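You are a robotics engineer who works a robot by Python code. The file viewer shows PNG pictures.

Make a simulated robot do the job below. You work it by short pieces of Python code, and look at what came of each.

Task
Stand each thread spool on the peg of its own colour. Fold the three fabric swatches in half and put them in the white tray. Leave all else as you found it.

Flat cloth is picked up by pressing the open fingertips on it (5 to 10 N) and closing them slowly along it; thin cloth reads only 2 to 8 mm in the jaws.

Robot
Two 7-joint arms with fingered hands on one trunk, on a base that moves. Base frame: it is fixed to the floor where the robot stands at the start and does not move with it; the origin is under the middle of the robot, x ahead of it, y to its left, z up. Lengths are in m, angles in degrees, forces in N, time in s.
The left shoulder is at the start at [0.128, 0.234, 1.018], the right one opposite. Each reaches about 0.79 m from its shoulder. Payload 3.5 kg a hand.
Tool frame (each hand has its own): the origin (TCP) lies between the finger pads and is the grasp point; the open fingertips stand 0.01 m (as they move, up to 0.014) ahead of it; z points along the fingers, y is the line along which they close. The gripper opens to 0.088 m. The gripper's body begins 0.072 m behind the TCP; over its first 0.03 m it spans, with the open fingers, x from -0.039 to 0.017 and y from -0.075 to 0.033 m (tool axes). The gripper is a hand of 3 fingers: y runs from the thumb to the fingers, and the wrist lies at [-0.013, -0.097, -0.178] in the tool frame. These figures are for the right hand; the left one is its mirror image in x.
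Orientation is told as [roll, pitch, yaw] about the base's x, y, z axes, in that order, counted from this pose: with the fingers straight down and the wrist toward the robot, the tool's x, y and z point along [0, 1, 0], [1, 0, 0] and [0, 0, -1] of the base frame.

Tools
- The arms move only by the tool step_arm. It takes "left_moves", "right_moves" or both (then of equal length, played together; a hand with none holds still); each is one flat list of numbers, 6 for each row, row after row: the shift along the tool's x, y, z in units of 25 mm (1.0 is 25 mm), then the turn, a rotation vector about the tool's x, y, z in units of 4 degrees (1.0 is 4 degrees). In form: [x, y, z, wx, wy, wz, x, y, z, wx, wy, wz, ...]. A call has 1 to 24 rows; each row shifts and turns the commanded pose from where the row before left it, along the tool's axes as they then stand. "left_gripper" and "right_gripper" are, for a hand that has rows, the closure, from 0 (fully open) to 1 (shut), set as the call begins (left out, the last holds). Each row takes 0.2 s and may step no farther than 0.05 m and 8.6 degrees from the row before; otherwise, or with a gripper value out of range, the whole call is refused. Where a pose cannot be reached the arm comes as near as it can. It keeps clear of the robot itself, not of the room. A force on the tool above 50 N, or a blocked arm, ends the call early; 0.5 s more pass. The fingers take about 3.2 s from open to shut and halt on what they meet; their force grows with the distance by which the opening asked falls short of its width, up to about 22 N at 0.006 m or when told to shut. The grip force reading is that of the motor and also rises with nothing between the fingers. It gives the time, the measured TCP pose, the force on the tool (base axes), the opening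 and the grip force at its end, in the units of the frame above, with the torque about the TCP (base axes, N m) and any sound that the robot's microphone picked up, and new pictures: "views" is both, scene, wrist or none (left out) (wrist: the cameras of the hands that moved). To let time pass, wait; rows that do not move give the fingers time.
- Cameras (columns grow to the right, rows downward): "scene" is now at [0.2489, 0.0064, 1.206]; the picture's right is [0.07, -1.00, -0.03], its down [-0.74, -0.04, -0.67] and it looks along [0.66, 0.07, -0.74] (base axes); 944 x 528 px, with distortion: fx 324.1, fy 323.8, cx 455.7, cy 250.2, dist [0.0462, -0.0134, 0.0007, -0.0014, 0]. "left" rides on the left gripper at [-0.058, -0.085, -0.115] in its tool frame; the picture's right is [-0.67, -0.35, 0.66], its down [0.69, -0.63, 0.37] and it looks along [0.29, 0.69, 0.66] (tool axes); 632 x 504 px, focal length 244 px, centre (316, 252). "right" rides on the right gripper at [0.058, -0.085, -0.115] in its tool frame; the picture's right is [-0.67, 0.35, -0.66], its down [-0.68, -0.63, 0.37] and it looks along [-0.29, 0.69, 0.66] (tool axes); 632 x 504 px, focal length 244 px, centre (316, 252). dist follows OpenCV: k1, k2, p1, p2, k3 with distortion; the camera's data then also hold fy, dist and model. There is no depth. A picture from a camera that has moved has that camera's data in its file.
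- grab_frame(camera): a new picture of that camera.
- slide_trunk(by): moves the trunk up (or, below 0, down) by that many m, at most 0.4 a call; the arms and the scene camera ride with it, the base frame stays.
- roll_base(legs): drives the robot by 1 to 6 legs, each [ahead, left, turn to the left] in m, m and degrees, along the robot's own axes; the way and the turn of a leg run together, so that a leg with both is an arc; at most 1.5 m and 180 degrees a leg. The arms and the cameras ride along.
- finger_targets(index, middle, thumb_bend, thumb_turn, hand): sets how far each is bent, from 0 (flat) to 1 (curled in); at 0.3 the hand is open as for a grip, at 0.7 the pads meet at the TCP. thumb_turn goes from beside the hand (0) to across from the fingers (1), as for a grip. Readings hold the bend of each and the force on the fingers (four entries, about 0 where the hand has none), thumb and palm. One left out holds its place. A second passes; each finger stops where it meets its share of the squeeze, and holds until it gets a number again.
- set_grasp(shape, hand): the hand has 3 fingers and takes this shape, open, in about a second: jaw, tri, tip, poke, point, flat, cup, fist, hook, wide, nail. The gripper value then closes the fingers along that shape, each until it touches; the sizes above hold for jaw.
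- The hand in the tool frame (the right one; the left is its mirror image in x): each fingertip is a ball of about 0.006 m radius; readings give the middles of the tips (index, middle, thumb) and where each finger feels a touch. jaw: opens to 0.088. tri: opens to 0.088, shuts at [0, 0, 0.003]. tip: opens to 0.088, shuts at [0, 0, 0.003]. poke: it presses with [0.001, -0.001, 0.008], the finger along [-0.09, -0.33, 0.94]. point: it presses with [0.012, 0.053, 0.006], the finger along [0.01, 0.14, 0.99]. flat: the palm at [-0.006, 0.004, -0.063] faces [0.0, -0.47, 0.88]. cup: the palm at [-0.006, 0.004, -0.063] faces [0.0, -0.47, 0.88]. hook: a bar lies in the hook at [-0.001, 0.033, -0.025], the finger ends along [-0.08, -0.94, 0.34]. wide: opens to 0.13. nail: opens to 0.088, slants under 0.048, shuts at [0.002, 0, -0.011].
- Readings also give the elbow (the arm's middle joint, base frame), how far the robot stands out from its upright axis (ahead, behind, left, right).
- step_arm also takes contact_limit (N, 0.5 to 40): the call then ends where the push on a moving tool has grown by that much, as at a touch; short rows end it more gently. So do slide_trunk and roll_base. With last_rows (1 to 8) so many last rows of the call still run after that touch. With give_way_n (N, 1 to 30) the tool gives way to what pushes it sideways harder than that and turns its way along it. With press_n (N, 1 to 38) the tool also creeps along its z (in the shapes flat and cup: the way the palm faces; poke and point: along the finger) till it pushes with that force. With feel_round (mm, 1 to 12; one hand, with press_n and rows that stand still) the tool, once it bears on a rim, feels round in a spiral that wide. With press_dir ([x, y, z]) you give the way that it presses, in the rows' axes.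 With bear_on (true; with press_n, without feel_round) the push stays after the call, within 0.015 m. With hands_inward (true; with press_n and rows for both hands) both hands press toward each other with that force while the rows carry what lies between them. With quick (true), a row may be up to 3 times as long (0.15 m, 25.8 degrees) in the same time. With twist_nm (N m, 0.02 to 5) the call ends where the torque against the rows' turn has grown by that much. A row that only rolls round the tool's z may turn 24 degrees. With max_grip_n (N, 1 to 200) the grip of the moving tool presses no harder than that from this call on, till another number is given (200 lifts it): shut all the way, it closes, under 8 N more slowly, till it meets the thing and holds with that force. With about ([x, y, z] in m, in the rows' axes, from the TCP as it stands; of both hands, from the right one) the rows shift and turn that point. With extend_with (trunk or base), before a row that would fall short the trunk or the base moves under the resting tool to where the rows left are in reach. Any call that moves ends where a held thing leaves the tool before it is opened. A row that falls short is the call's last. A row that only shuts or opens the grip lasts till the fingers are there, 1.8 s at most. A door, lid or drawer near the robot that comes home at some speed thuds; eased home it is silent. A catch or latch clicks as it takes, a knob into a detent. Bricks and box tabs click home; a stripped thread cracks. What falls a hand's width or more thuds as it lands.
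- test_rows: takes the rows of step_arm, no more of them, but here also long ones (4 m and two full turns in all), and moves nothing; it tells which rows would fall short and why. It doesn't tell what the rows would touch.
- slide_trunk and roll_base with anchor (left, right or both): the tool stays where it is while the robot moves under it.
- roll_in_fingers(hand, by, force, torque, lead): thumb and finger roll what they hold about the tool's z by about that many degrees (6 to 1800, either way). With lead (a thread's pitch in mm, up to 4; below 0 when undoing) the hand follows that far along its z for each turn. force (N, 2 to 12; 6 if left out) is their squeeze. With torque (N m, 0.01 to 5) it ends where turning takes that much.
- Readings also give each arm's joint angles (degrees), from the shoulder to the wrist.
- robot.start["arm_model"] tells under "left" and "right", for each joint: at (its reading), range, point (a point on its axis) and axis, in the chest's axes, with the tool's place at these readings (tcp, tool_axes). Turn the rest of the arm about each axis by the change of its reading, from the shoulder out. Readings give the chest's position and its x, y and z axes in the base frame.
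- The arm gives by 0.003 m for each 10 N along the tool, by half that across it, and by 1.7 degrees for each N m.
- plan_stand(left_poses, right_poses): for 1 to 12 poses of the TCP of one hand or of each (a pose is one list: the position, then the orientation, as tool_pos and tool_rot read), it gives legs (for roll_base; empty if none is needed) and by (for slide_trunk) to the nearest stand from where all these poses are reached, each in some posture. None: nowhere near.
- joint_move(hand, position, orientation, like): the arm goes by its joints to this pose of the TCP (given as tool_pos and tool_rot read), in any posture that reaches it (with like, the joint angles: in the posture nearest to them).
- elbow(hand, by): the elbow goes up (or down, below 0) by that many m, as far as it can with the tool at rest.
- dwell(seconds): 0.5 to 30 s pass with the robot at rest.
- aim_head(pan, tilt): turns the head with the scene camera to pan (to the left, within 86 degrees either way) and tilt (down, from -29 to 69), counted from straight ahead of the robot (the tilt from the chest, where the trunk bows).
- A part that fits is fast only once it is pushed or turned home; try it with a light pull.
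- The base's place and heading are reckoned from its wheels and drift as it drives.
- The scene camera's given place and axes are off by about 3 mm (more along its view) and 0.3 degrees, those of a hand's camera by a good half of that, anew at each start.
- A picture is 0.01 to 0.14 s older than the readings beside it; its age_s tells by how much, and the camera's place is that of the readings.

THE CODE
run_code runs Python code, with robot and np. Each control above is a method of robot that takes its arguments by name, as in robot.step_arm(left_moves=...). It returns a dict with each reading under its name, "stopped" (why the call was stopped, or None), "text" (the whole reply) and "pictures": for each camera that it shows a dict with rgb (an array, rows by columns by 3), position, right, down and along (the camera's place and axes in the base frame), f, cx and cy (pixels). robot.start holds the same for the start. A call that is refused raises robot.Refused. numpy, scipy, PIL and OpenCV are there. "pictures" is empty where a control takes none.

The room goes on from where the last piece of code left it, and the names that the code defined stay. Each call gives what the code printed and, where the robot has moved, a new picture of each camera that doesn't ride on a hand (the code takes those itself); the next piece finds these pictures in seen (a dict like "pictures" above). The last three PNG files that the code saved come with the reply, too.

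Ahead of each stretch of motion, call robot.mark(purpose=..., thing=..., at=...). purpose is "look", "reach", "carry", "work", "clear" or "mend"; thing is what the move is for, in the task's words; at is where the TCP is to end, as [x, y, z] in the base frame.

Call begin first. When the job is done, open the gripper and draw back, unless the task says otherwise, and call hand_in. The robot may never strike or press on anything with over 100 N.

Request:
begin()

```text
The code runs in /workdir/runs/start0.
time_s: 0.0
left_tool_pos: [0.5251, 0.1189, 0.8633]
left_tool_rot: [0.0, 0.1, 0.1]
left_contact_force: [0.0, 0.0, 0.0]
left_wrist_torque: [0.0, 0.0, 0.0]
left_width: 0.0876
left_finger_force: 0.0
left_shape: jaw
left_bend: [0.3, 0.3, 0.3, 0.97]
left_finger forces: [0.0, 0.0, 0.0, 0.0, 0.1, 0.0]
left_fingertips: [[-0.0053, 0.0492, 0.0025], [0.0088, 0.0502, 0.0028], [-0.0002, -0.0502, 0.0012]]
left_joint angles: [93.2, 62.5, -62.3, 126.9, 92.0, -109.4, 119.3]
left_elbow: [0.371, 0.414, 1.025]
right_tool_pos: [0.4855, -0.2796, 0.9267]
right_tool_rot: [0.0, 0.1, 0.1]
right_contact_force: [0.0, 0.0, 0.0]
right_wrist_torque: [0.0, 0.0, 0.0]
right_width: 0.0876
right_finger_force: 0.0
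right_shape: jaw
right_bend: [0.3, 0.3, 0.3, 0.97]
right_finger forces: [0.0, 0.1, 0.0, 0.1, 0.0, 0.0]
right_fingertips: [[0.0059, 0.0488, 0.0023], [-0.0096, 0.0504, 0.0025], [0.0, -0.05, -0.0001]]
right_joint angles: [63.9, 97.2, -25.2, 133.7, -130.3, 92.2, -146.8]
right_elbow: [0.214, -0.52, 1.066]
trunk travel left (down, up): [-0.106, 0.349]
robot x, y, heading: [0.0041, 0.0003, 0.2]
stands out: [0.59, 0.24, 0.48, 0.59]
chest position: [0.0689, -0.0006, 1.016]
chest axes: [[0.9483, 0.0002, -0.3173], [0.0, 1.0, 0.0006], [0.3173, -0.0006, 0.9483]]
head pan, tilt: [4.5, 29.7]
at 0 s; pictures: scene
```

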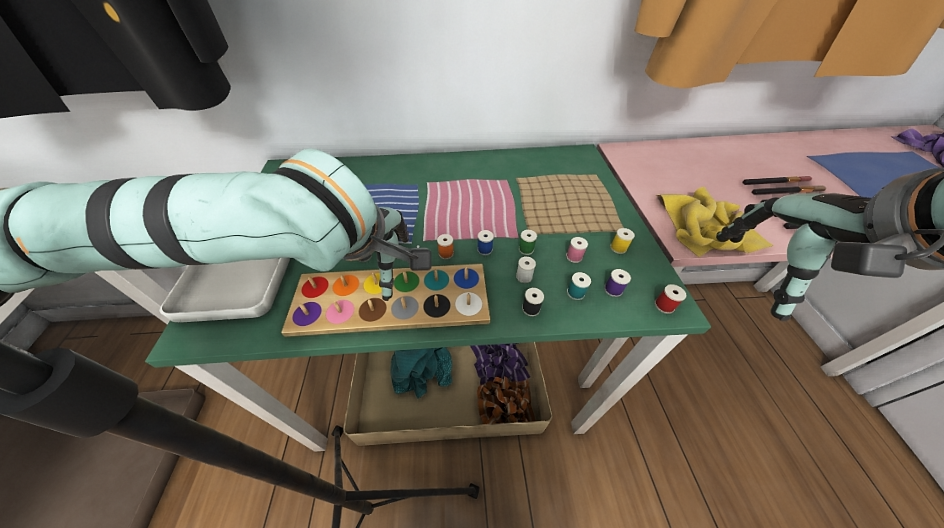

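```python
import numpy as np, cv2, json
from PIL import Image
s=robot.start
print(s.keys())
print(s['text'])
p=s['pictures']['scene']
print({k:(v if k!='rgb' else v.shape) for k,v in p.items()})
print(s['arm_model'])
im=Image.fromarray(p['rgb'])
im.crop((260,140,720,360)).resize((1840,880),Image.LANCZOS).save('z0.png')
for c in ['left','right']:
    r=robot.grab_frame(camera=c)
    print(r.keys())
    q=r['pictures'][c]
    print({k:(v if k!='rgb' else v.shape) for k,v in q.items()})
    Image.fromarray(q['rgb']).resize((1264,1008),Image.LANCZOS).save(c+'0.png')
```

```text
dict_keys(['stopped', 'text', 'time_s', 'left_tool_pos', 'left_tool_rot', 'left_contact_force', 'left_wrist_torque', 'left_width', 'left_finger_force', 'left_shape', 'left_bend', 'left_finger forces', 'left_fingertips', 'left_joint angles', 'left_elbow', 'right_tool_pos', 'right_tool_rot', 'right_contact_force', 'right_wrist_torque', 'right_width', 'right_finger_force', 'right_shape', 'right_bend', 'right_finger forces', 'right_fingertips', 'right_joint angles', 'right_elbow', 'trunk travel left (down, up)', 'robot x, y, heading', 'stands out', 'chest position', 'chest axes', 'head pan, tilt', 'pictures', 'arm_model'])
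time_s: 0.0
left_tool_pos: [0.5251, 0.1189, 0.8633]
left_tool_rot: [0.0, 0.1, 0.1]
left_contact_force: [0.0, 0.0, 0.0]
left_wrist_torque: [0.0, 0.0, 0.0]
left_width: 0.0876
left_finger_force: 0.0
left_shape: jaw
left_bend: [0.3, 0.3, 0.3, 0.97]
left_finger forces: [0.0, 0.0, 0.0, 0.0, 0.1, 0.0]
left_fingertips: [[-0.0053, 0.0492, 0.0025], [0.0088, 0.0502, 0.0028], [-0.0002, -0.0502, 0.0012]]
left_joint angles: [93.2, 62.5, -62.3, 126.9, 92.0, -109.4, 119.3]
left_elbow: [0.371, 0.414, 1.025]
right_tool_pos: [0.4855, -0.2796, 0.9267]
right_tool_rot: [0.0, 0.1, 0.1]
right_contact_force: [0.0, 0.0, 0.0]
right_wrist_torque: [0.0, 0.0, 0.0]
right_width: 0.0876
right_finger_force: 0.0
right_shape: jaw
right_bend: [0.3, 0.3, 0.3, 0.97]
right_finger forces: [0.0, 0.1, 0.0, 0.1, 0.0, 0.0]
right_fingertips: [[0.0059, 0.0488, 0.0023], [-0.0096, 0.0504, 0.0025], [0.0, -0.05, -0.0001]]
right_joint angles: [63.9, 97.2, -25.2, 133.7, -130.3, 92.2, -146.8]
right_elbow: [0.214, -0.52, 1.066]
trunk travel left (down, up): [-0.106, 0.349]
robot x, y, heading: [0.0041, 0.0003, 0.2]
stands out: [0.59, 0.24, 0.48, 0.59]
chest position: [0.0689, -0.0006, 1.016]
chest axes: [[0.9483, 0.0002, -0.3173], [0.0, 1.0, 0.0006], [0.3173, -0.0006, 0.9483]]
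head pan, tilt: [4.5, 29.7]
{'position': array([0.2489, 0.0064, 1.206 ]), 'right': array([ 0.0744, -0.9969, -0.0255]), 'down': array([-0.7441, -0.0385, -0.6669]), 'along': array([ 0.6639,  0.0686, -0.7447]), 'f': 324.1, 'cx': 455.7, 'cy': 250.2, 'fy': 323.8, 'dist': array([ 0.0462, -0.0134,  0.0007, -0.0014,  0.    ]), 'model': 'radial', 'age_s': 0.016, 'rgb': (528, 944, 3)}
{'left': {'at': [93.16, 62.47, -62.34, 126.86, 91.95, -109.42, 119.33], 'range': [[-66.0, 170.0], [-23.0, 147.0], [-147.0, 147.0], [2.0, 144.0], [-164.0, 164.0], [-164.0, 164.0], [-172.0, 172.0]], 'point': [[0.0355, 0.1736, 0.0001], [0.0553, 0.2348, 0.0202], [0.1187, 0.2951, 0.0428], [0.284, 0.4143, 0.1039], [0.3161, 0.3259, 0.1227], [0.3278, 0.1326, 0.1394], [0.3732, 0.1326, 0.1084]], 'axis': [[0.0011, -0.9555, -0.295], [-0.0592, -0.2945, 0.9538], [-0.7017, -0.6673, -0.2496], [0.3821, -0.0567, -0.9224], [-0.0603, 0.9945, -0.0861], [-0.8395, 0.4225, -0.3417], [-0.8257, -0.0003, 0.5642]], 'slides': [False, False, False, False, False, False, False], 'tcp': [0.4765, 0.1199, 0.0019], 'tool_axes': [[-0.0014, 1.0, -0.0014], [0.9475, 0.0018, 0.3199], [0.3199, -0.0009, -0.9475]]}, 'right': {'at': [63.92, 97.24, -25.21, 133.67, -130.26, 92.17, -146.81], 'range': [[-66.0, 170.0], [-23.0, 147.0], [-147.0, 147.0], [2.0, 144.0], [-164.0, 164.0], [-164.0, 164.0], [-172.0, 172.0]], 'point': [[0.0354, -0.1724, 0.0003], [0.0532, -0.2365, 0.0111], [0.0672, -0.3235, 0.0309], [0.1219, -0.5192, 0.094], [0.1819, -0.4564, 0.1348], [0.2698, -0.2911, 0.1871], [0.3152, -0.2911, 0.1561]], 'axis': [[-0.0014, -0.9552, 0.2961], [-0.436, -0.2658, -0.8598], [0.154, -0.9633, 0.2197], [-0.6165, 0.0801, 0.7832], [0.4522, 0.8504, 0.269], [0.1453, 0.7242, -0.6742], [0.8258, 0.0, -0.5639]], 'slides': [False, False, False, False, False, False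, False], 'tcp': [0.4185, -0.2785, 0.0497], 'tool_axes': [[-0.0006, 1.0, -0.0009], [0.9474, 0.0009, 0.3202], [0.3202, -0.0007, -0.9474]]}}
dict_keys(['stopped', 'text', 'taken', 'pictures'])
{'position': array([0.4404, 0.0593, 0.978 ]), 'right': array([-0.3478, -0.6717, -0.6541]), 'down': array([-0.633 ,  0.6829, -0.3647]), 'along': array([ 0.6917,  0.2872, -0.6626]), 'f': 243.6, 'cx': 316.0, 'cy': 252.0, 'age_s': 0.015, 'rgb': (504, 632, 3)}
dict_keys(['stopped', 'text', 'taken', 'pictures'])
{'position': array([ 0.4007, -0.2217,  1.0415]), 'right': array([ 0.3521, -0.6685,  0.6551]), 'down': array([-0.6284, -0.6875, -0.364 ]), 'along': array([ 0.6937, -0.2835, -0.6621]), 'f': 243.6, 'cx': 316.0, 'cy': 252.0, 'age_s': 0.02, 'rgb': (504, 632, 3)}
at 0 s; pictures: z0.png, left0.png, right0.png
```

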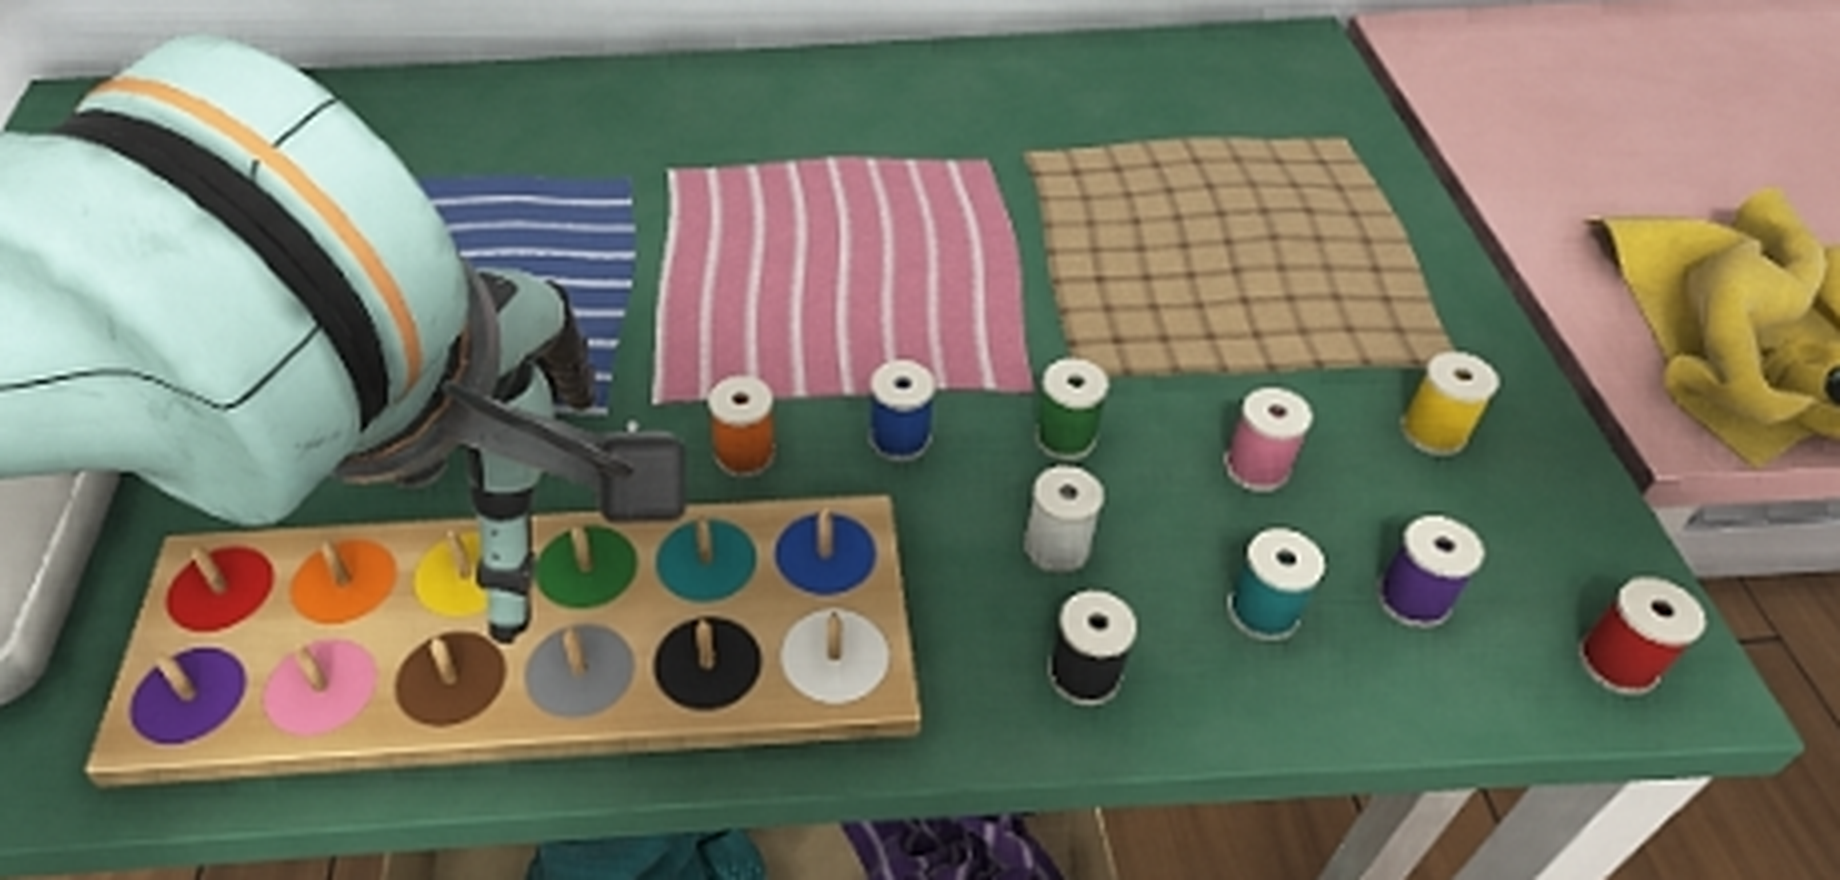

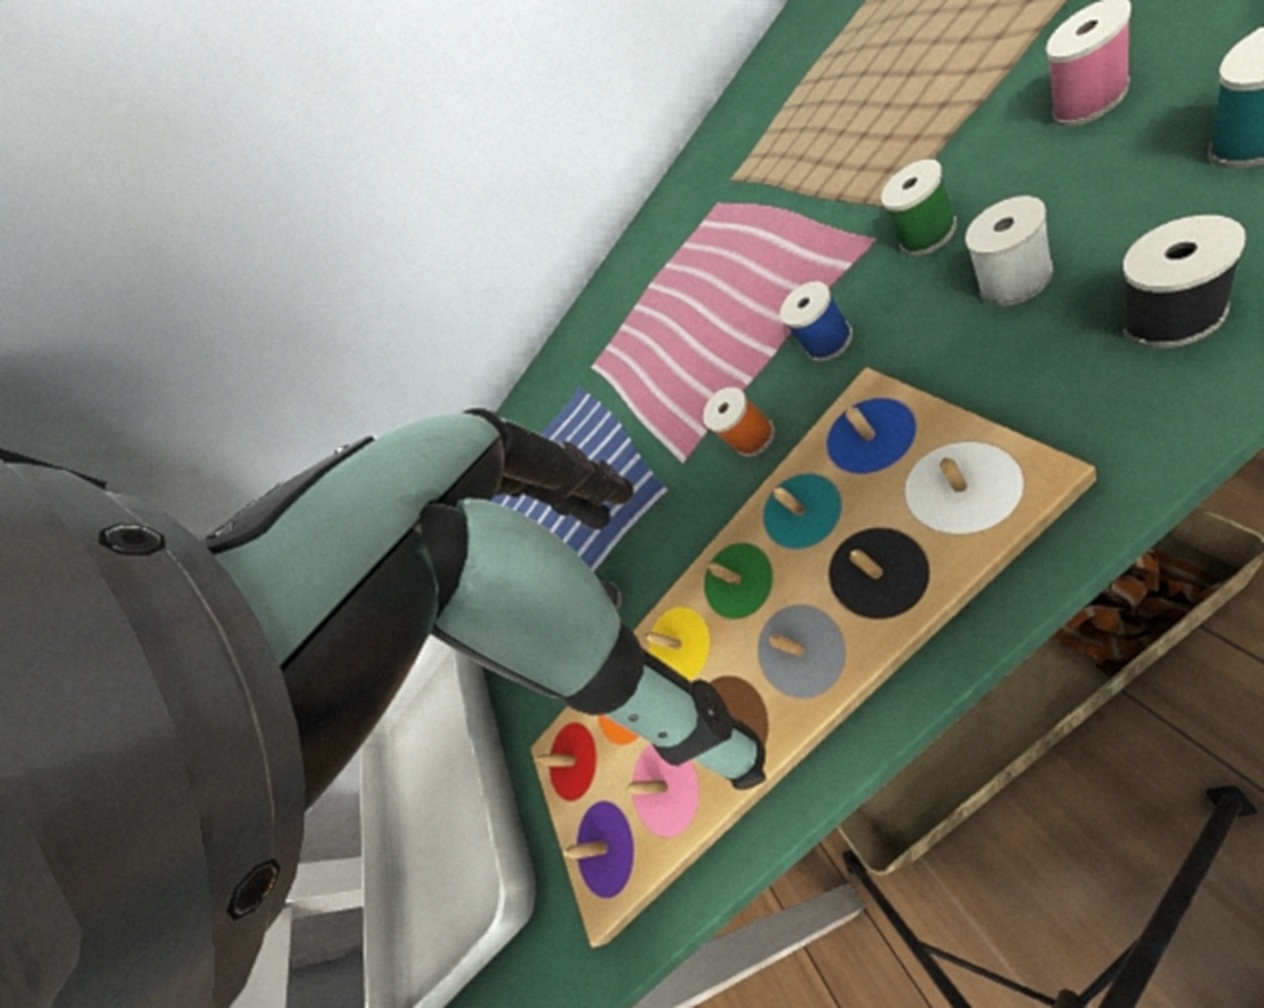

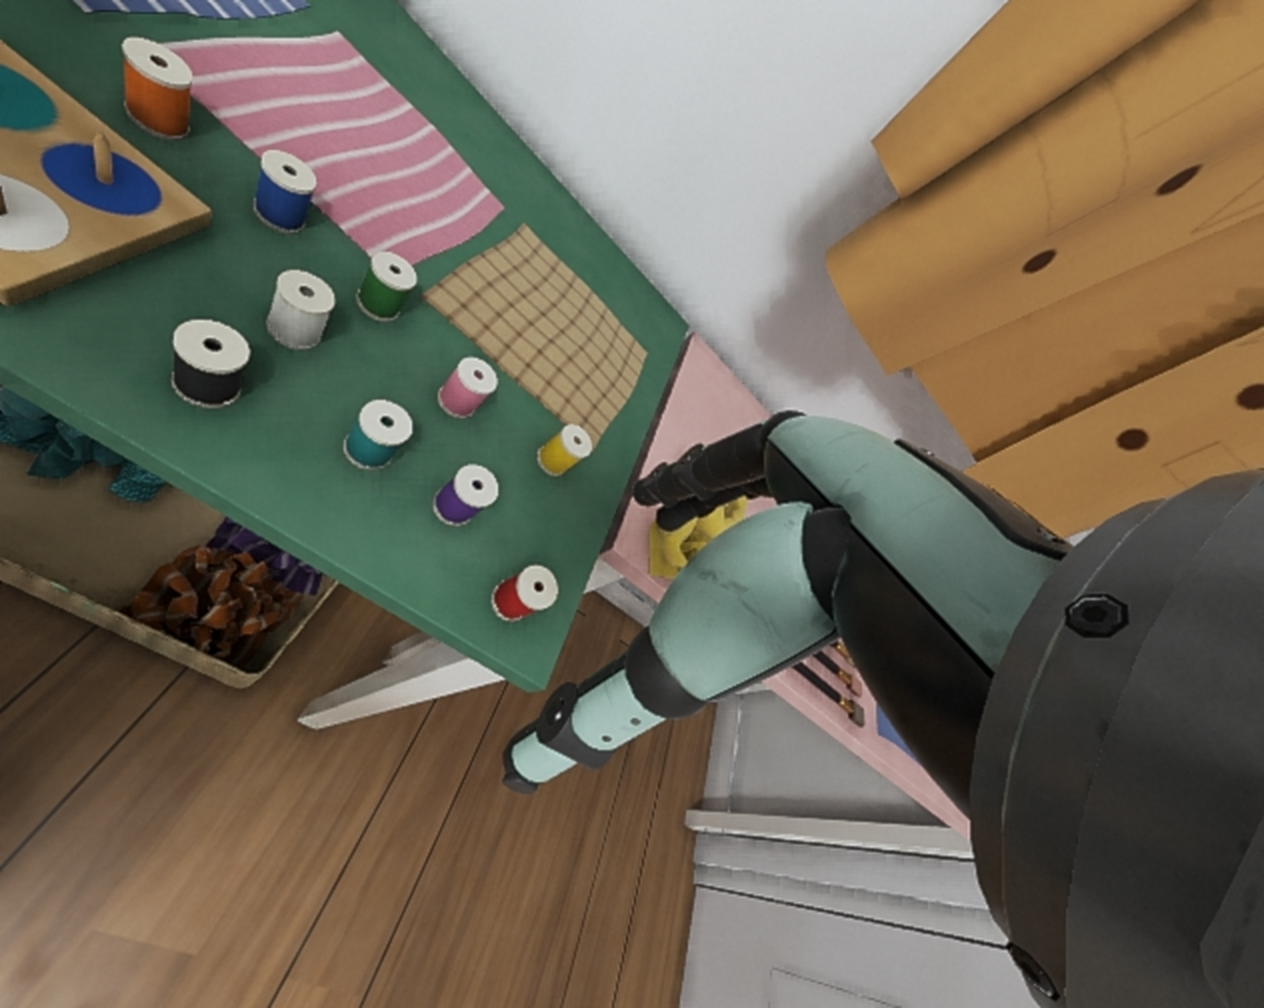

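```python
from scipy.spatial.transform import Rotation as Rot
from scipy.optimize import least_squares
def camR(p):
    R=np.array([p['right'],p['down'],p['along']],float)
    U,_,Vt=np.linalg.svd(R); return U@Vt
def Kof(p): return np.array([[p['f'],0,p['cx']],[0,p.get('fy',p['f']),p['cy']],[0,0,1.]])
def Dof(p): return np.array(p.get('dist',np.zeros(5)),float)
def proj(p,X):
    X=np.atleast_2d(np.array(X,float))
    Xc=(X-p['position'])@camR(p).T
    uv,_=cv2.projectPoints(Xc.reshape(-1,1,3),np.zeros(3),np.zeros(3),Kof(p),Dof(p))
    return uv.reshape(-1,2)
def ray(p,uv):
    uv=np.array(uv,float).reshape(-1,1,2)
    n=cv2.undistortPointsIter(uv,Kof(p),Dof(p),None,None,(3,50,1e-9)).reshape(-1,2)
    d=np.c_[n,np.ones(len(n))]@camR(p)
    return d/np.linalg.norm(d,axis=1,keepdims=True)
def onz(p,uv,z):
    d=ray(p,uv); t=(z-p['position'][2])/d[:,2]
    return p['position']+d*t[:,None]
def tri(obs):
    A=np.zeros((3,3));b=np.zeros(3)
    for p,uv in obs:
        d=ray(p,uv)[0]; M=np.eye(3)-np.outer(d,d); A+=M; b+=M@p['position']
    X=np.linalg.solve(A,b)
    return X,[np.round(proj(p,X)[0]-uv,1) for p,uv in obs]
def crop(p,box,k,name,grid=None):
    rgb=p['rgb'] if isinstance(p,dict) else p
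    x0,y0,x1,y1=box
    a=cv2.resize(np.ascontiguousarray(rgb[y0:y1,x0:x1]),None,fx=k,fy=k,interpolation=cv2.INTER_CUBIC)
    if grid:
        for x in range((x0//grid+1)*grid,x1,grid):
            X=int((x-x0+.5)*k); cv2.line(a,(X,0),(X,8),(255,255,0),1); cv2.putText(a,str(x),(X-12,22),0,0.4,(255,255,0),1)
        for y in range((y0//grid+1)*grid,y1,grid):
            Y=int((y-y0+.5)*k); cv2.line(a,(0,Y),(8,Y),(255,255,0),1); cv2.putText(a,str(y),(10,Y+4),0,0.4,(255,255,0),1)
    if name: Image.fromarray(a).save(name)
    return a
S0=robot.start['pictures']['scene']
L0=robot.grab_frame(camera='left')['pictures']['left']
R0=robot.grab_frame(camera='right')['pictures']['right']
crop(S0,(330,200,470,300),10,'a.png',20)
crop(L0,(230,230,370,350),10,'b.png',20)
# rough triangulation of the holes
z4=lambda x,y:(260+x/4-.5,140+y/4-.5)
h2=lambda x,y:(x/2-.5,y/2-.5)
obs={'orange':[(S0,z4(740,399)),(L0,h2(723,409)),(R0,h2(158,62))],
'blue':[(S0,z4(903,383)),(L0,h2(803,303)),(R0,h2(290,170))],
'green':[(S0,z4(1075,382)),(L0,h2(909,183)),(R0,h2(396,270))],
'white':[(S0,z4(1068,492)),(L0,h2(1004,225)),(R0,h2(308,290))],
'black':[(S0,z4(1098,622)),(L0,h2(1181,251)),(R0,h2(212,345))],
'pink':[(S0,z4(1277,411)),(L0,h2(1087,27)),(R0,h2(478,375))],
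'teal':[(S0,z4(1286,558)),(R0,h2(387,423))],
'purple':[(S0,z4(1444,544)),(R0,h2(479,485))],
'yellow':[(S0,z4(1463,375)),(R0,h2(578,440))],
'red':[(S0,z4(1662,609)),(R0,h2(538,587))]}
np.set_printoptions(precision=4,suppress=True,linewidth=150)
for k,o in obs.items(): print(k,*tri(o))
print('board corners')
print(tri([(S0,z4(889,496)),(L0,h2(868,368)),(R0,h2(212,212))]))
print(tri([(S0,z4(920,714)),(L0,h2(1096,470)),(R0,h2(6,290))]))
print(tri([(S0,z4(86,770)),(L0,h2(592,942))]))
print(tri([(S0,z4(166,536)),(L0,h2(531,750))]))
print('cloth')
print(tri([(S0,z4(990,161)),(L0,h2(718,203)),(R0,h2(503,208))]))
print(tri([(S0,z4(668,170)),(L0,h2(593,367)),(R0,h2(339,33))]))
print(tri([(S0,z4(1025,153)),(L0,h2(731,179)),(R0,h2(526,225))]))
print(tri([(S0,z4(1346,140)),(R0,h2(648,354))]))
print('table corner',tri([(S0,z4(1803,745)),(R0,h2(543,688))]))
```

```text
orange [0.672  0.0694 0.7589] [array([0.7, 1. ]), array([-0.7,  0.8]), array([ 1. , -1.2])]
blue [ 0.686  -0.0076  0.7598] [array([0.6, 0.8]), array([-0.6,  0.7]), array([ 0.6, -1. ])]
green [ 0.6919 -0.0897  0.7593] [array([0.8, 0.5]), array([-0.6,  1.1]), array([ 0.3, -1. ])]
white [ 0.6222 -0.0812  0.7602] [array([0.7, 0.7]), array([-1.3,  0.5]), array([-0. , -0.7])]
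black [ 0.5538 -0.0885  0.76  ] [array([0.9, 0.9]), array([-0.8,  1.2]), array([ 0.6, -1.6])]
pink [ 0.6756 -0.1799  0.7603] [array([0.7, 0.9]), array([-0.7,  0.9]), array([ 0.5, -1.1])]
teal [ 0.5931 -0.1693  0.7565] [array([0.2, 1.1]), array([ 0.9, -1.1])]
purple [ 0.6054 -0.2362  0.7561] [array([0.1, 0.7]), array([ 0.6, -0.7])]
yellow [ 0.7076 -0.27    0.757 ] [array([-0.1,  0.6]), array([ 0.5, -0.4])]
red [ 0.5745 -0.3106  0.7593] [array([0.4, 0.9]), array([ 0.5, -1. ])]
board corners
(array([ 0.6377, -0.0035,  0.7323]), [array([1., 1.]), array([-1.2,  0.8]), array([ 0.4, -1.3])])
(array([ 0.521 , -0.0181,  0.7332]), [array([0.9, 1.8]), array([-2.3, -0.7]), array([ 0.1, -2. ])])
(array([0.4829, 0.3196, 0.7255]), [array([0.5, 0.9]), array([-1.4, -0.6])])
(array([0.6011, 0.3351, 0.726 ]), [array([0.2, 1. ]), array([-1. , -0.8])])
cloth
(array([ 0.9155, -0.0579,  0.7222]), [array([-0.,  1.]), array([-0.1,  0.2]), array([ 0.9, -0.7])])
(array([0.9011, 0.1379, 0.72  ]), [array([0.8, 1.1]), array([-1.1,  0.6]), array([ 0.8, -0.5])])
(array([ 0.9289, -0.0818,  0.7206]), [array([0.7, 0.5]), array([-0.4,  0.8]), array([ 0.3, -0.6])])
(array([ 0.9531, -0.2778,  0.7175]), [array([-0.2,  0.4]), array([ 0.4, -0.2])])
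table corner (array([ 0.5369, -0.3648,  0.7255]), [array([0.7, 0.8]), array([ 0.1, -1. ])])
at 0 s; pictures: a.png, b.png
```

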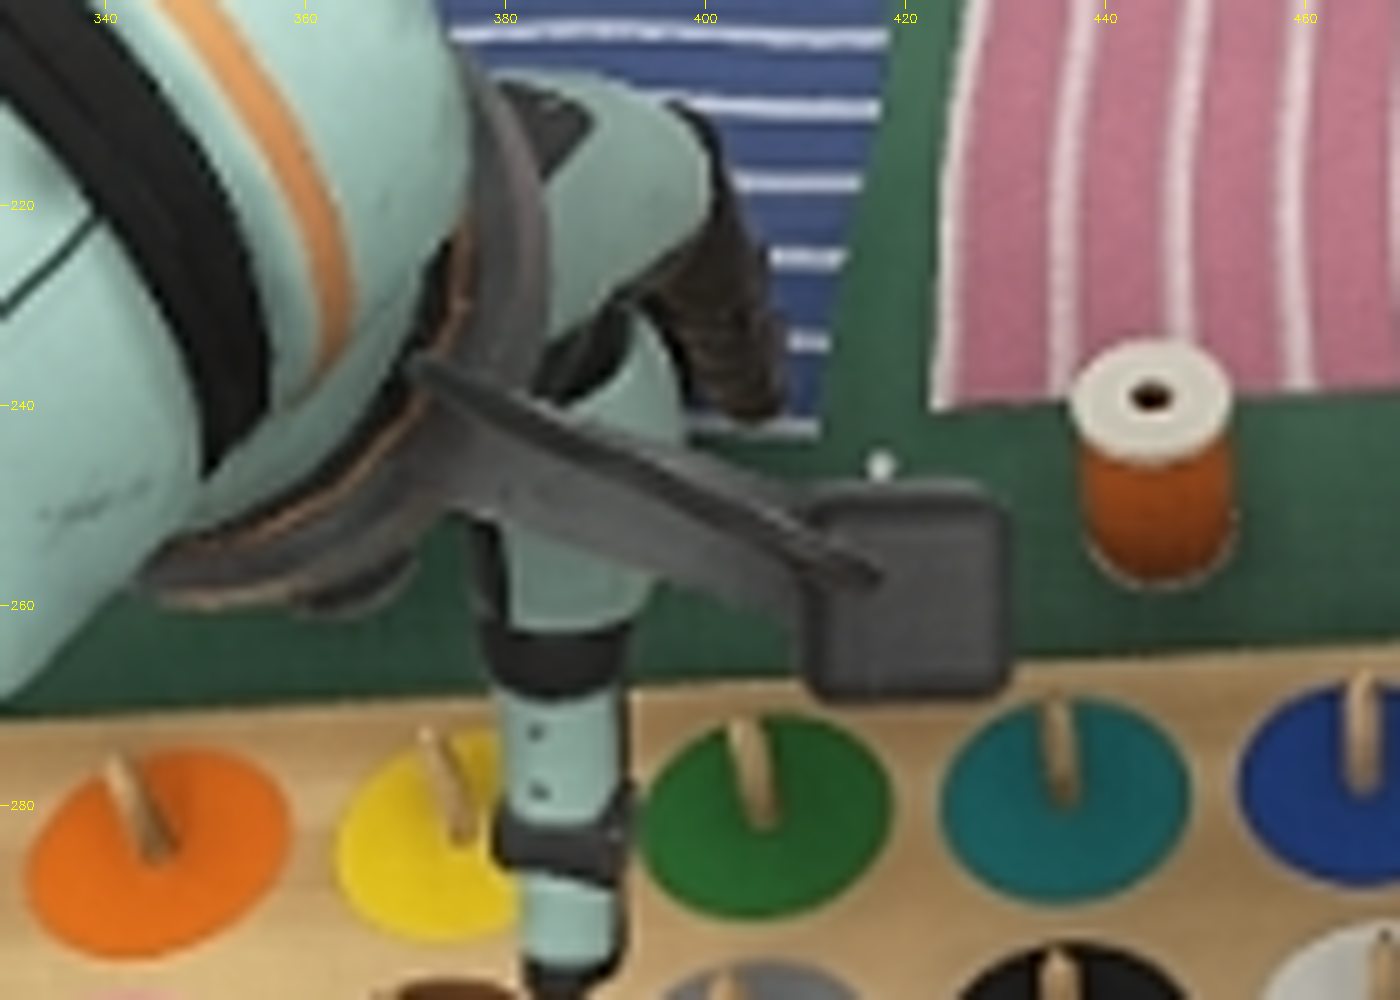

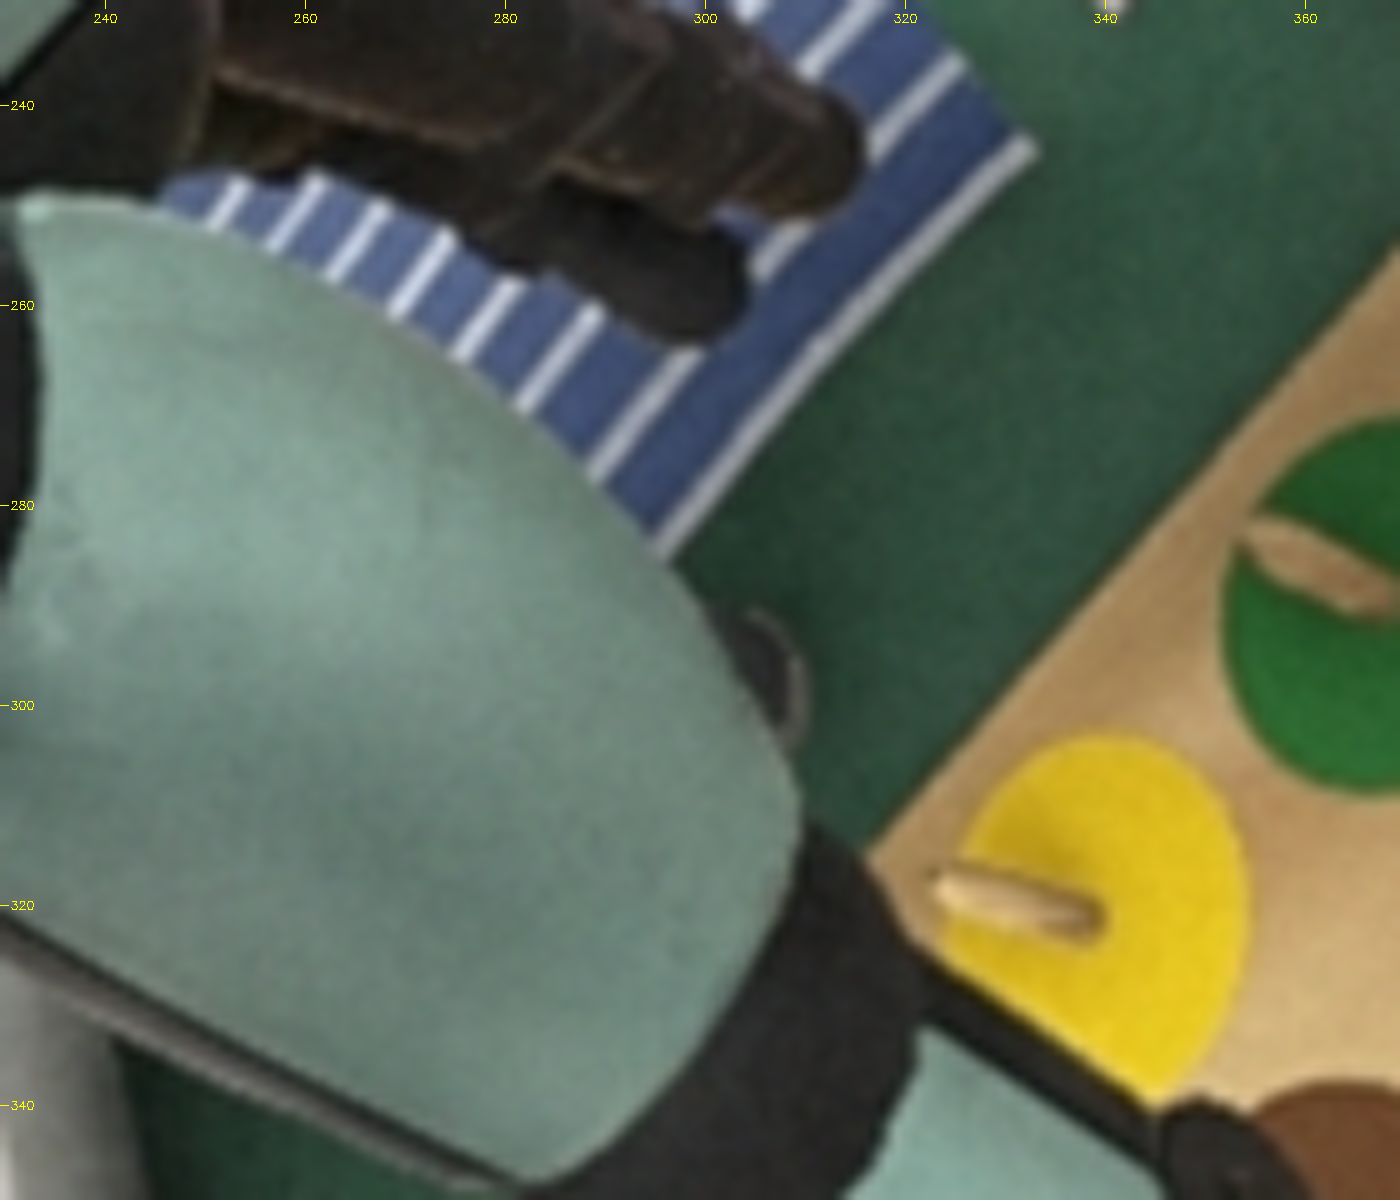

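```python
print('tripod feet',onz(S0,[(472,492),(338,432),(345,497),(360,508)],0.01))
for z in (0.1,0.2,0.3): print('hub',z,onz(S0,[(360,505)],z))
print('foot tri',tri([(S0,(338,432)),(L0,h2(853,862))]))
print('foot tri',tri([(S0,(472,491)),(L0,h2(1230,798))]))
for z in (0.6,0.8,0.9,1.0,1.05): print('pole',z,onz(S0,[(130,400),(60,395),(0,375)],z))
print('box',onz(S0,[(355,445),(548,432)],0.0))
print('table',onz(S0,[(146,361),(710,326),(597,144),(267,160)],0.718))
print('tray',onz(S0,[(160,315),(268,312),(290,262)],0.745))
crop(S0,(0,250,500,528),3,'a.png',50)
crop(S0,(0,0,944,528),2,'b.png',50)
```

```text
tripod feet [[ 0.3692 -0.0026  0.01  ]
 [ 0.4958  0.4424  0.01  ]
 [ 0.3335  0.3666  0.01  ]
 [ 0.312   0.3158  0.01  ]]
hub 0.1 [[0.3132 0.2943 0.1   ]]
hub 0.2 [[0.3074 0.2683 0.2   ]]
hub 0.3 [[0.3016 0.2422 0.3   ]]
foot tri (array([0.4966, 0.4438, 0.0058]), [array([0.1, 0. ]), array([-0.1,  0. ])])
foot tri (array([ 0.3728, -0.0073,  0.0165]), [array([ 1.7, -0.7]), array([-1.2,  1.9])])
pole 0.6 [[0.4045 0.6112 0.6   ]
 [0.4057 0.7437 0.6   ]
 [0.4327 0.8909 0.6   ]]
pole 0.8 [[0.3531 0.4116 0.8   ]
 [0.3539 0.5003 0.8   ]
 [0.372  0.599  0.8   ]]
pole 0.9 [[0.3275 0.3118 0.9   ]
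 [0.3281 0.3787 0.9   ]
 [0.3417 0.453  0.9   ]]
pole 1.0 [[0.3018 0.212  1.    ]
 [0.3022 0.257  1.    ]
 [0.3114 0.3071 1.    ]]
pole 1.05 [[0.289  0.1621 1.05  ]
 [0.2893 0.1962 1.05  ]
 [0.2962 0.2341 1.05  ]]
box [[ 0.4648  0.3789  0.    ]
 [ 0.5435 -0.2441  0.    ]]
table [[ 0.4302  0.5119  0.718 ]
 [ 0.5422 -0.3695  0.718 ]
 [ 1.0976 -0.3098  0.718 ]
 [ 0.9847  0.585   0.718 ]]
tray [[0.4949 0.5165 0.745 ]
 [0.5087 0.3453 0.745 ]
 [0.6147 0.3543 0.745 ]]
at 0 s; pictures: a.png, b.png
```

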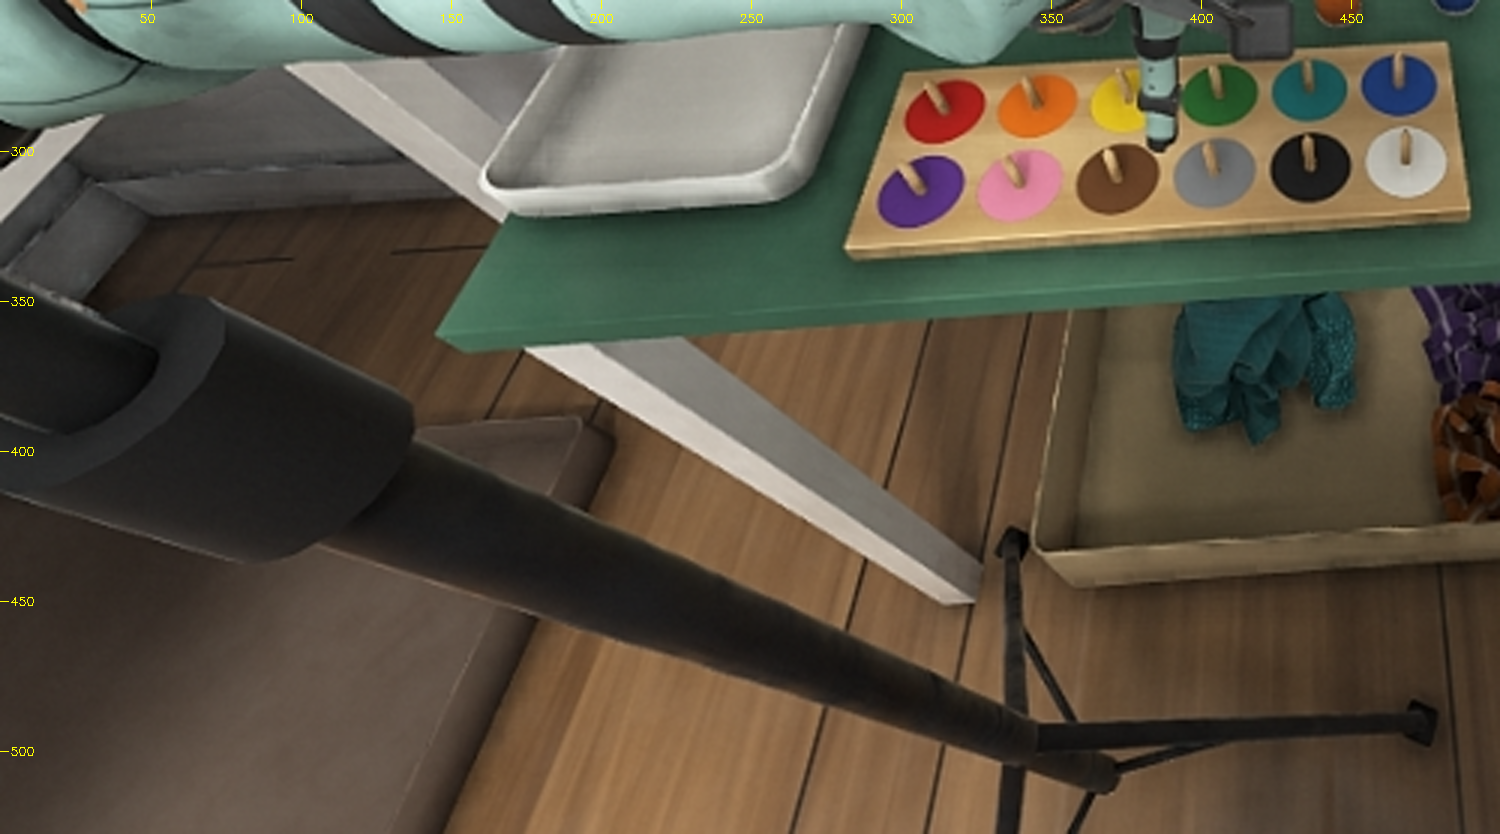

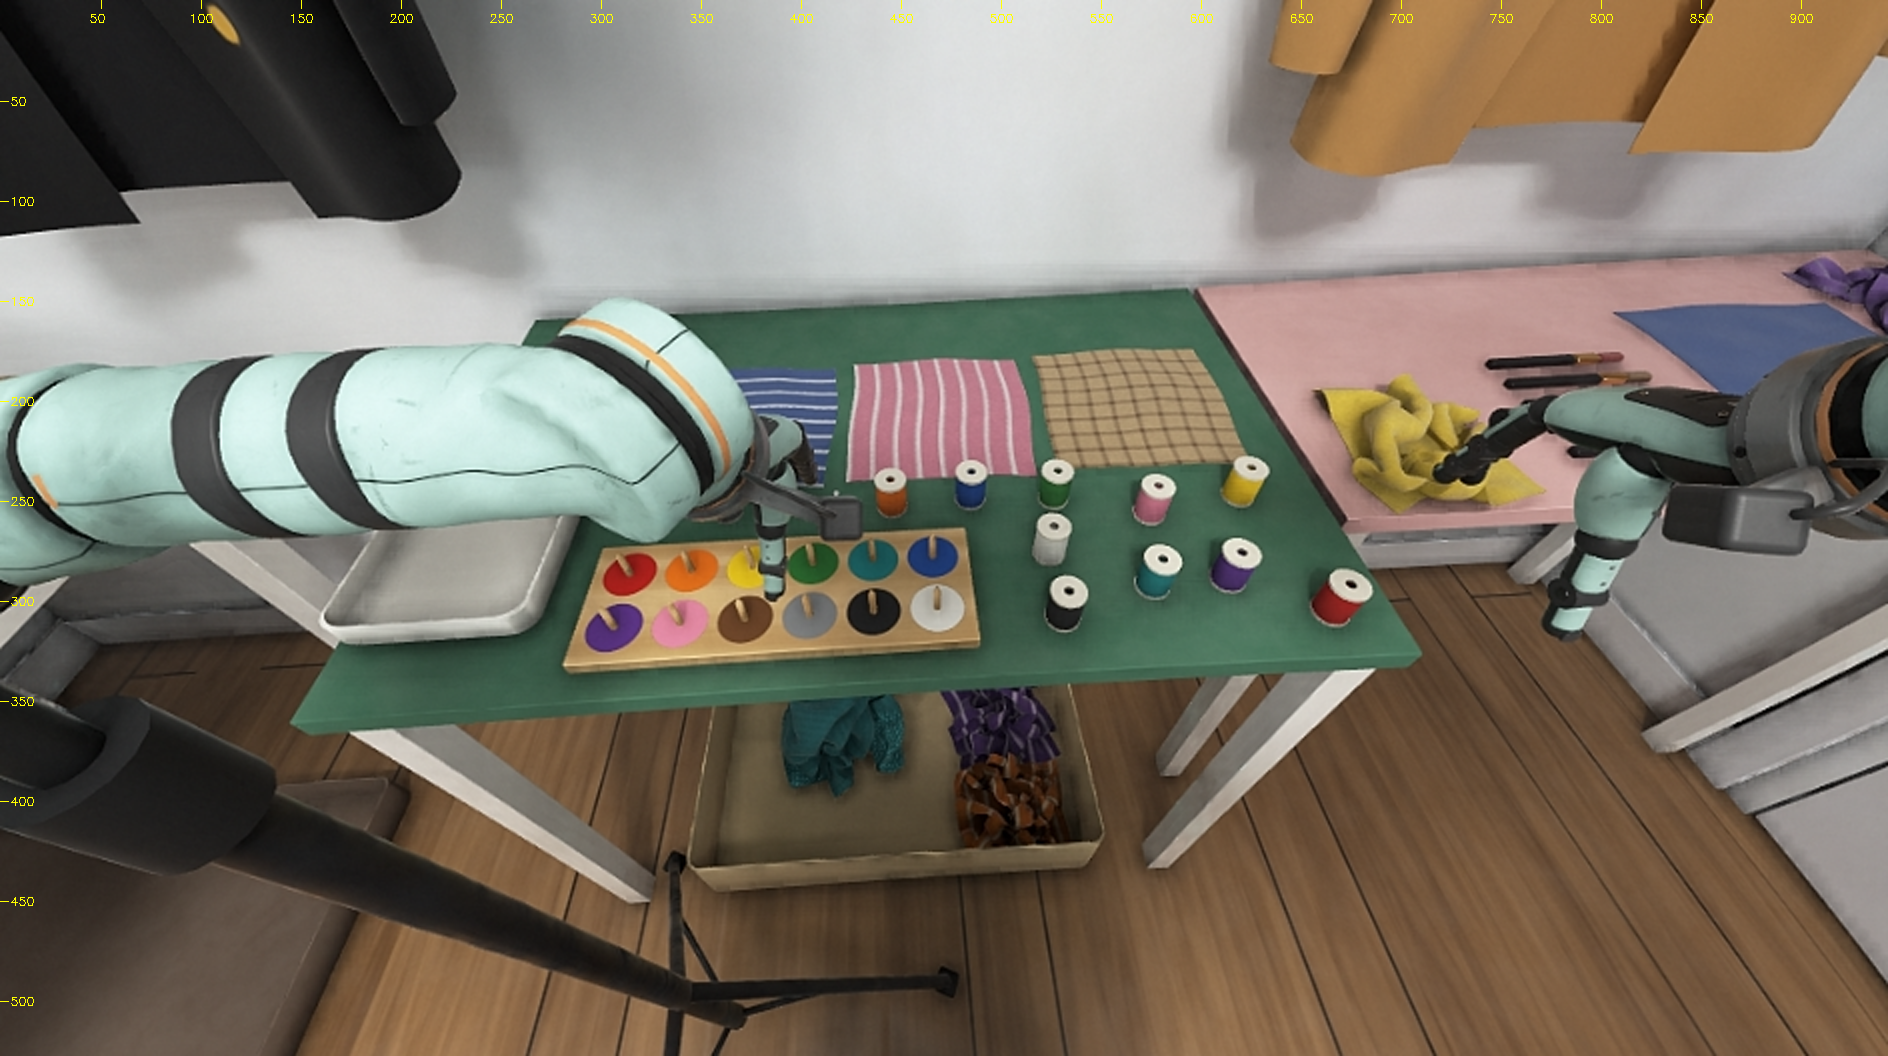

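```python
robot.mark(purpose='look',thing='tripod pole beside the left arm and the white tray',at=[0.5251,0.1189,0.8633])
r=robot.aim_head(pan=45,tilt=25)
print(r['text'])
S1=r['pictures']['scene']
print({k:(v if k!='rgb' else v.shape) for k,v in S1.items()})
crop(S1,(0,0,944,528),2,'b.png',50)
```

```text
time_s: 1.5
left_tool_pos: [0.5252, 0.1188, 0.8631]
left_tool_rot: [0.0, 0.2, 0.1]
left_contact_force: [-0.4, 0.1, 0.4]
left_wrist_torque: [0.13, 0.02, -0.14]
left_width: 0.0876
left_finger_force: 0.0
left_shape: jaw
left_bend: [0.3, 0.3, 0.3, 0.97]
left_finger forces: [0.0, 0.0, 0.0, 0.0, 0.0, 0.0]
left_fingertips: [[-0.0053, 0.0492, 0.0025], [0.0088, 0.0502, 0.0028], [-0.0002, -0.0502, 0.0012]]
left_joint angles: [93.2, 62.4, -62.4, 126.8, 92.0, -109.4, 119.3]
left_elbow: [0.371, 0.413, 1.025]
right_tool_pos: [0.4858, -0.2795, 0.9264]
right_tool_rot: [0.1, 0.1, 0.1]
right_contact_force: [0.0, 0.3, -0.1]
right_wrist_torque: [-0.13, 0.03, -0.03]
right_width: 0.0876
right_finger_force: 0.1
right_shape: jaw
right_bend: [0.3, 0.3, 0.3, 0.97]
right_finger forces: [0.1, 0.0, 0.1, 0.0, 0.0, 0.1]
right_fingertips: [[0.0059, 0.0488, 0.0023], [-0.0096, 0.0504, 0.0025], [0.0, -0.05, -0.0001]]
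right_joint angles: [64.0, 97.1, -25.3, 133.6, -130.3, 92.2, -146.9]
right_elbow: [0.215, -0.52, 1.066]
trunk travel left (down, up): [-0.106, 0.349]
robot x, y, heading: [0.0041, 0.0003, 0.2]
stands out: [0.59, 0.24, 0.48, 0.59]
chest position: [0.0689, -0.0006, 1.016]
chest axes: [[0.9483, 0.0002, -0.3173], [0.0, 1.0, 0.0006], [0.3173, -0.0005, 0.9483]]
head pan, tilt: [44.9, 25.1]
{'position': array([0.2275, 0.0643, 1.2211]), 'right': array([ 0.6693, -0.7083, -0.2244]), 'down': array([-0.572 , -0.2985, -0.7641]), 'along': array([ 0.4742,  0.6398, -0.6049]), 'f': 324.1, 'cx': 455.7, 'cy': 250.2, 'fy': 323.8, 'dist': array([ 0.0462, -0.0134,  0.0007, -0.0014,  0.    ]), 'model': 'radial', 'age_s': 0.013, 'rgb': (528, 944, 3)}
at 1 s; pictures: scene, b.png
```

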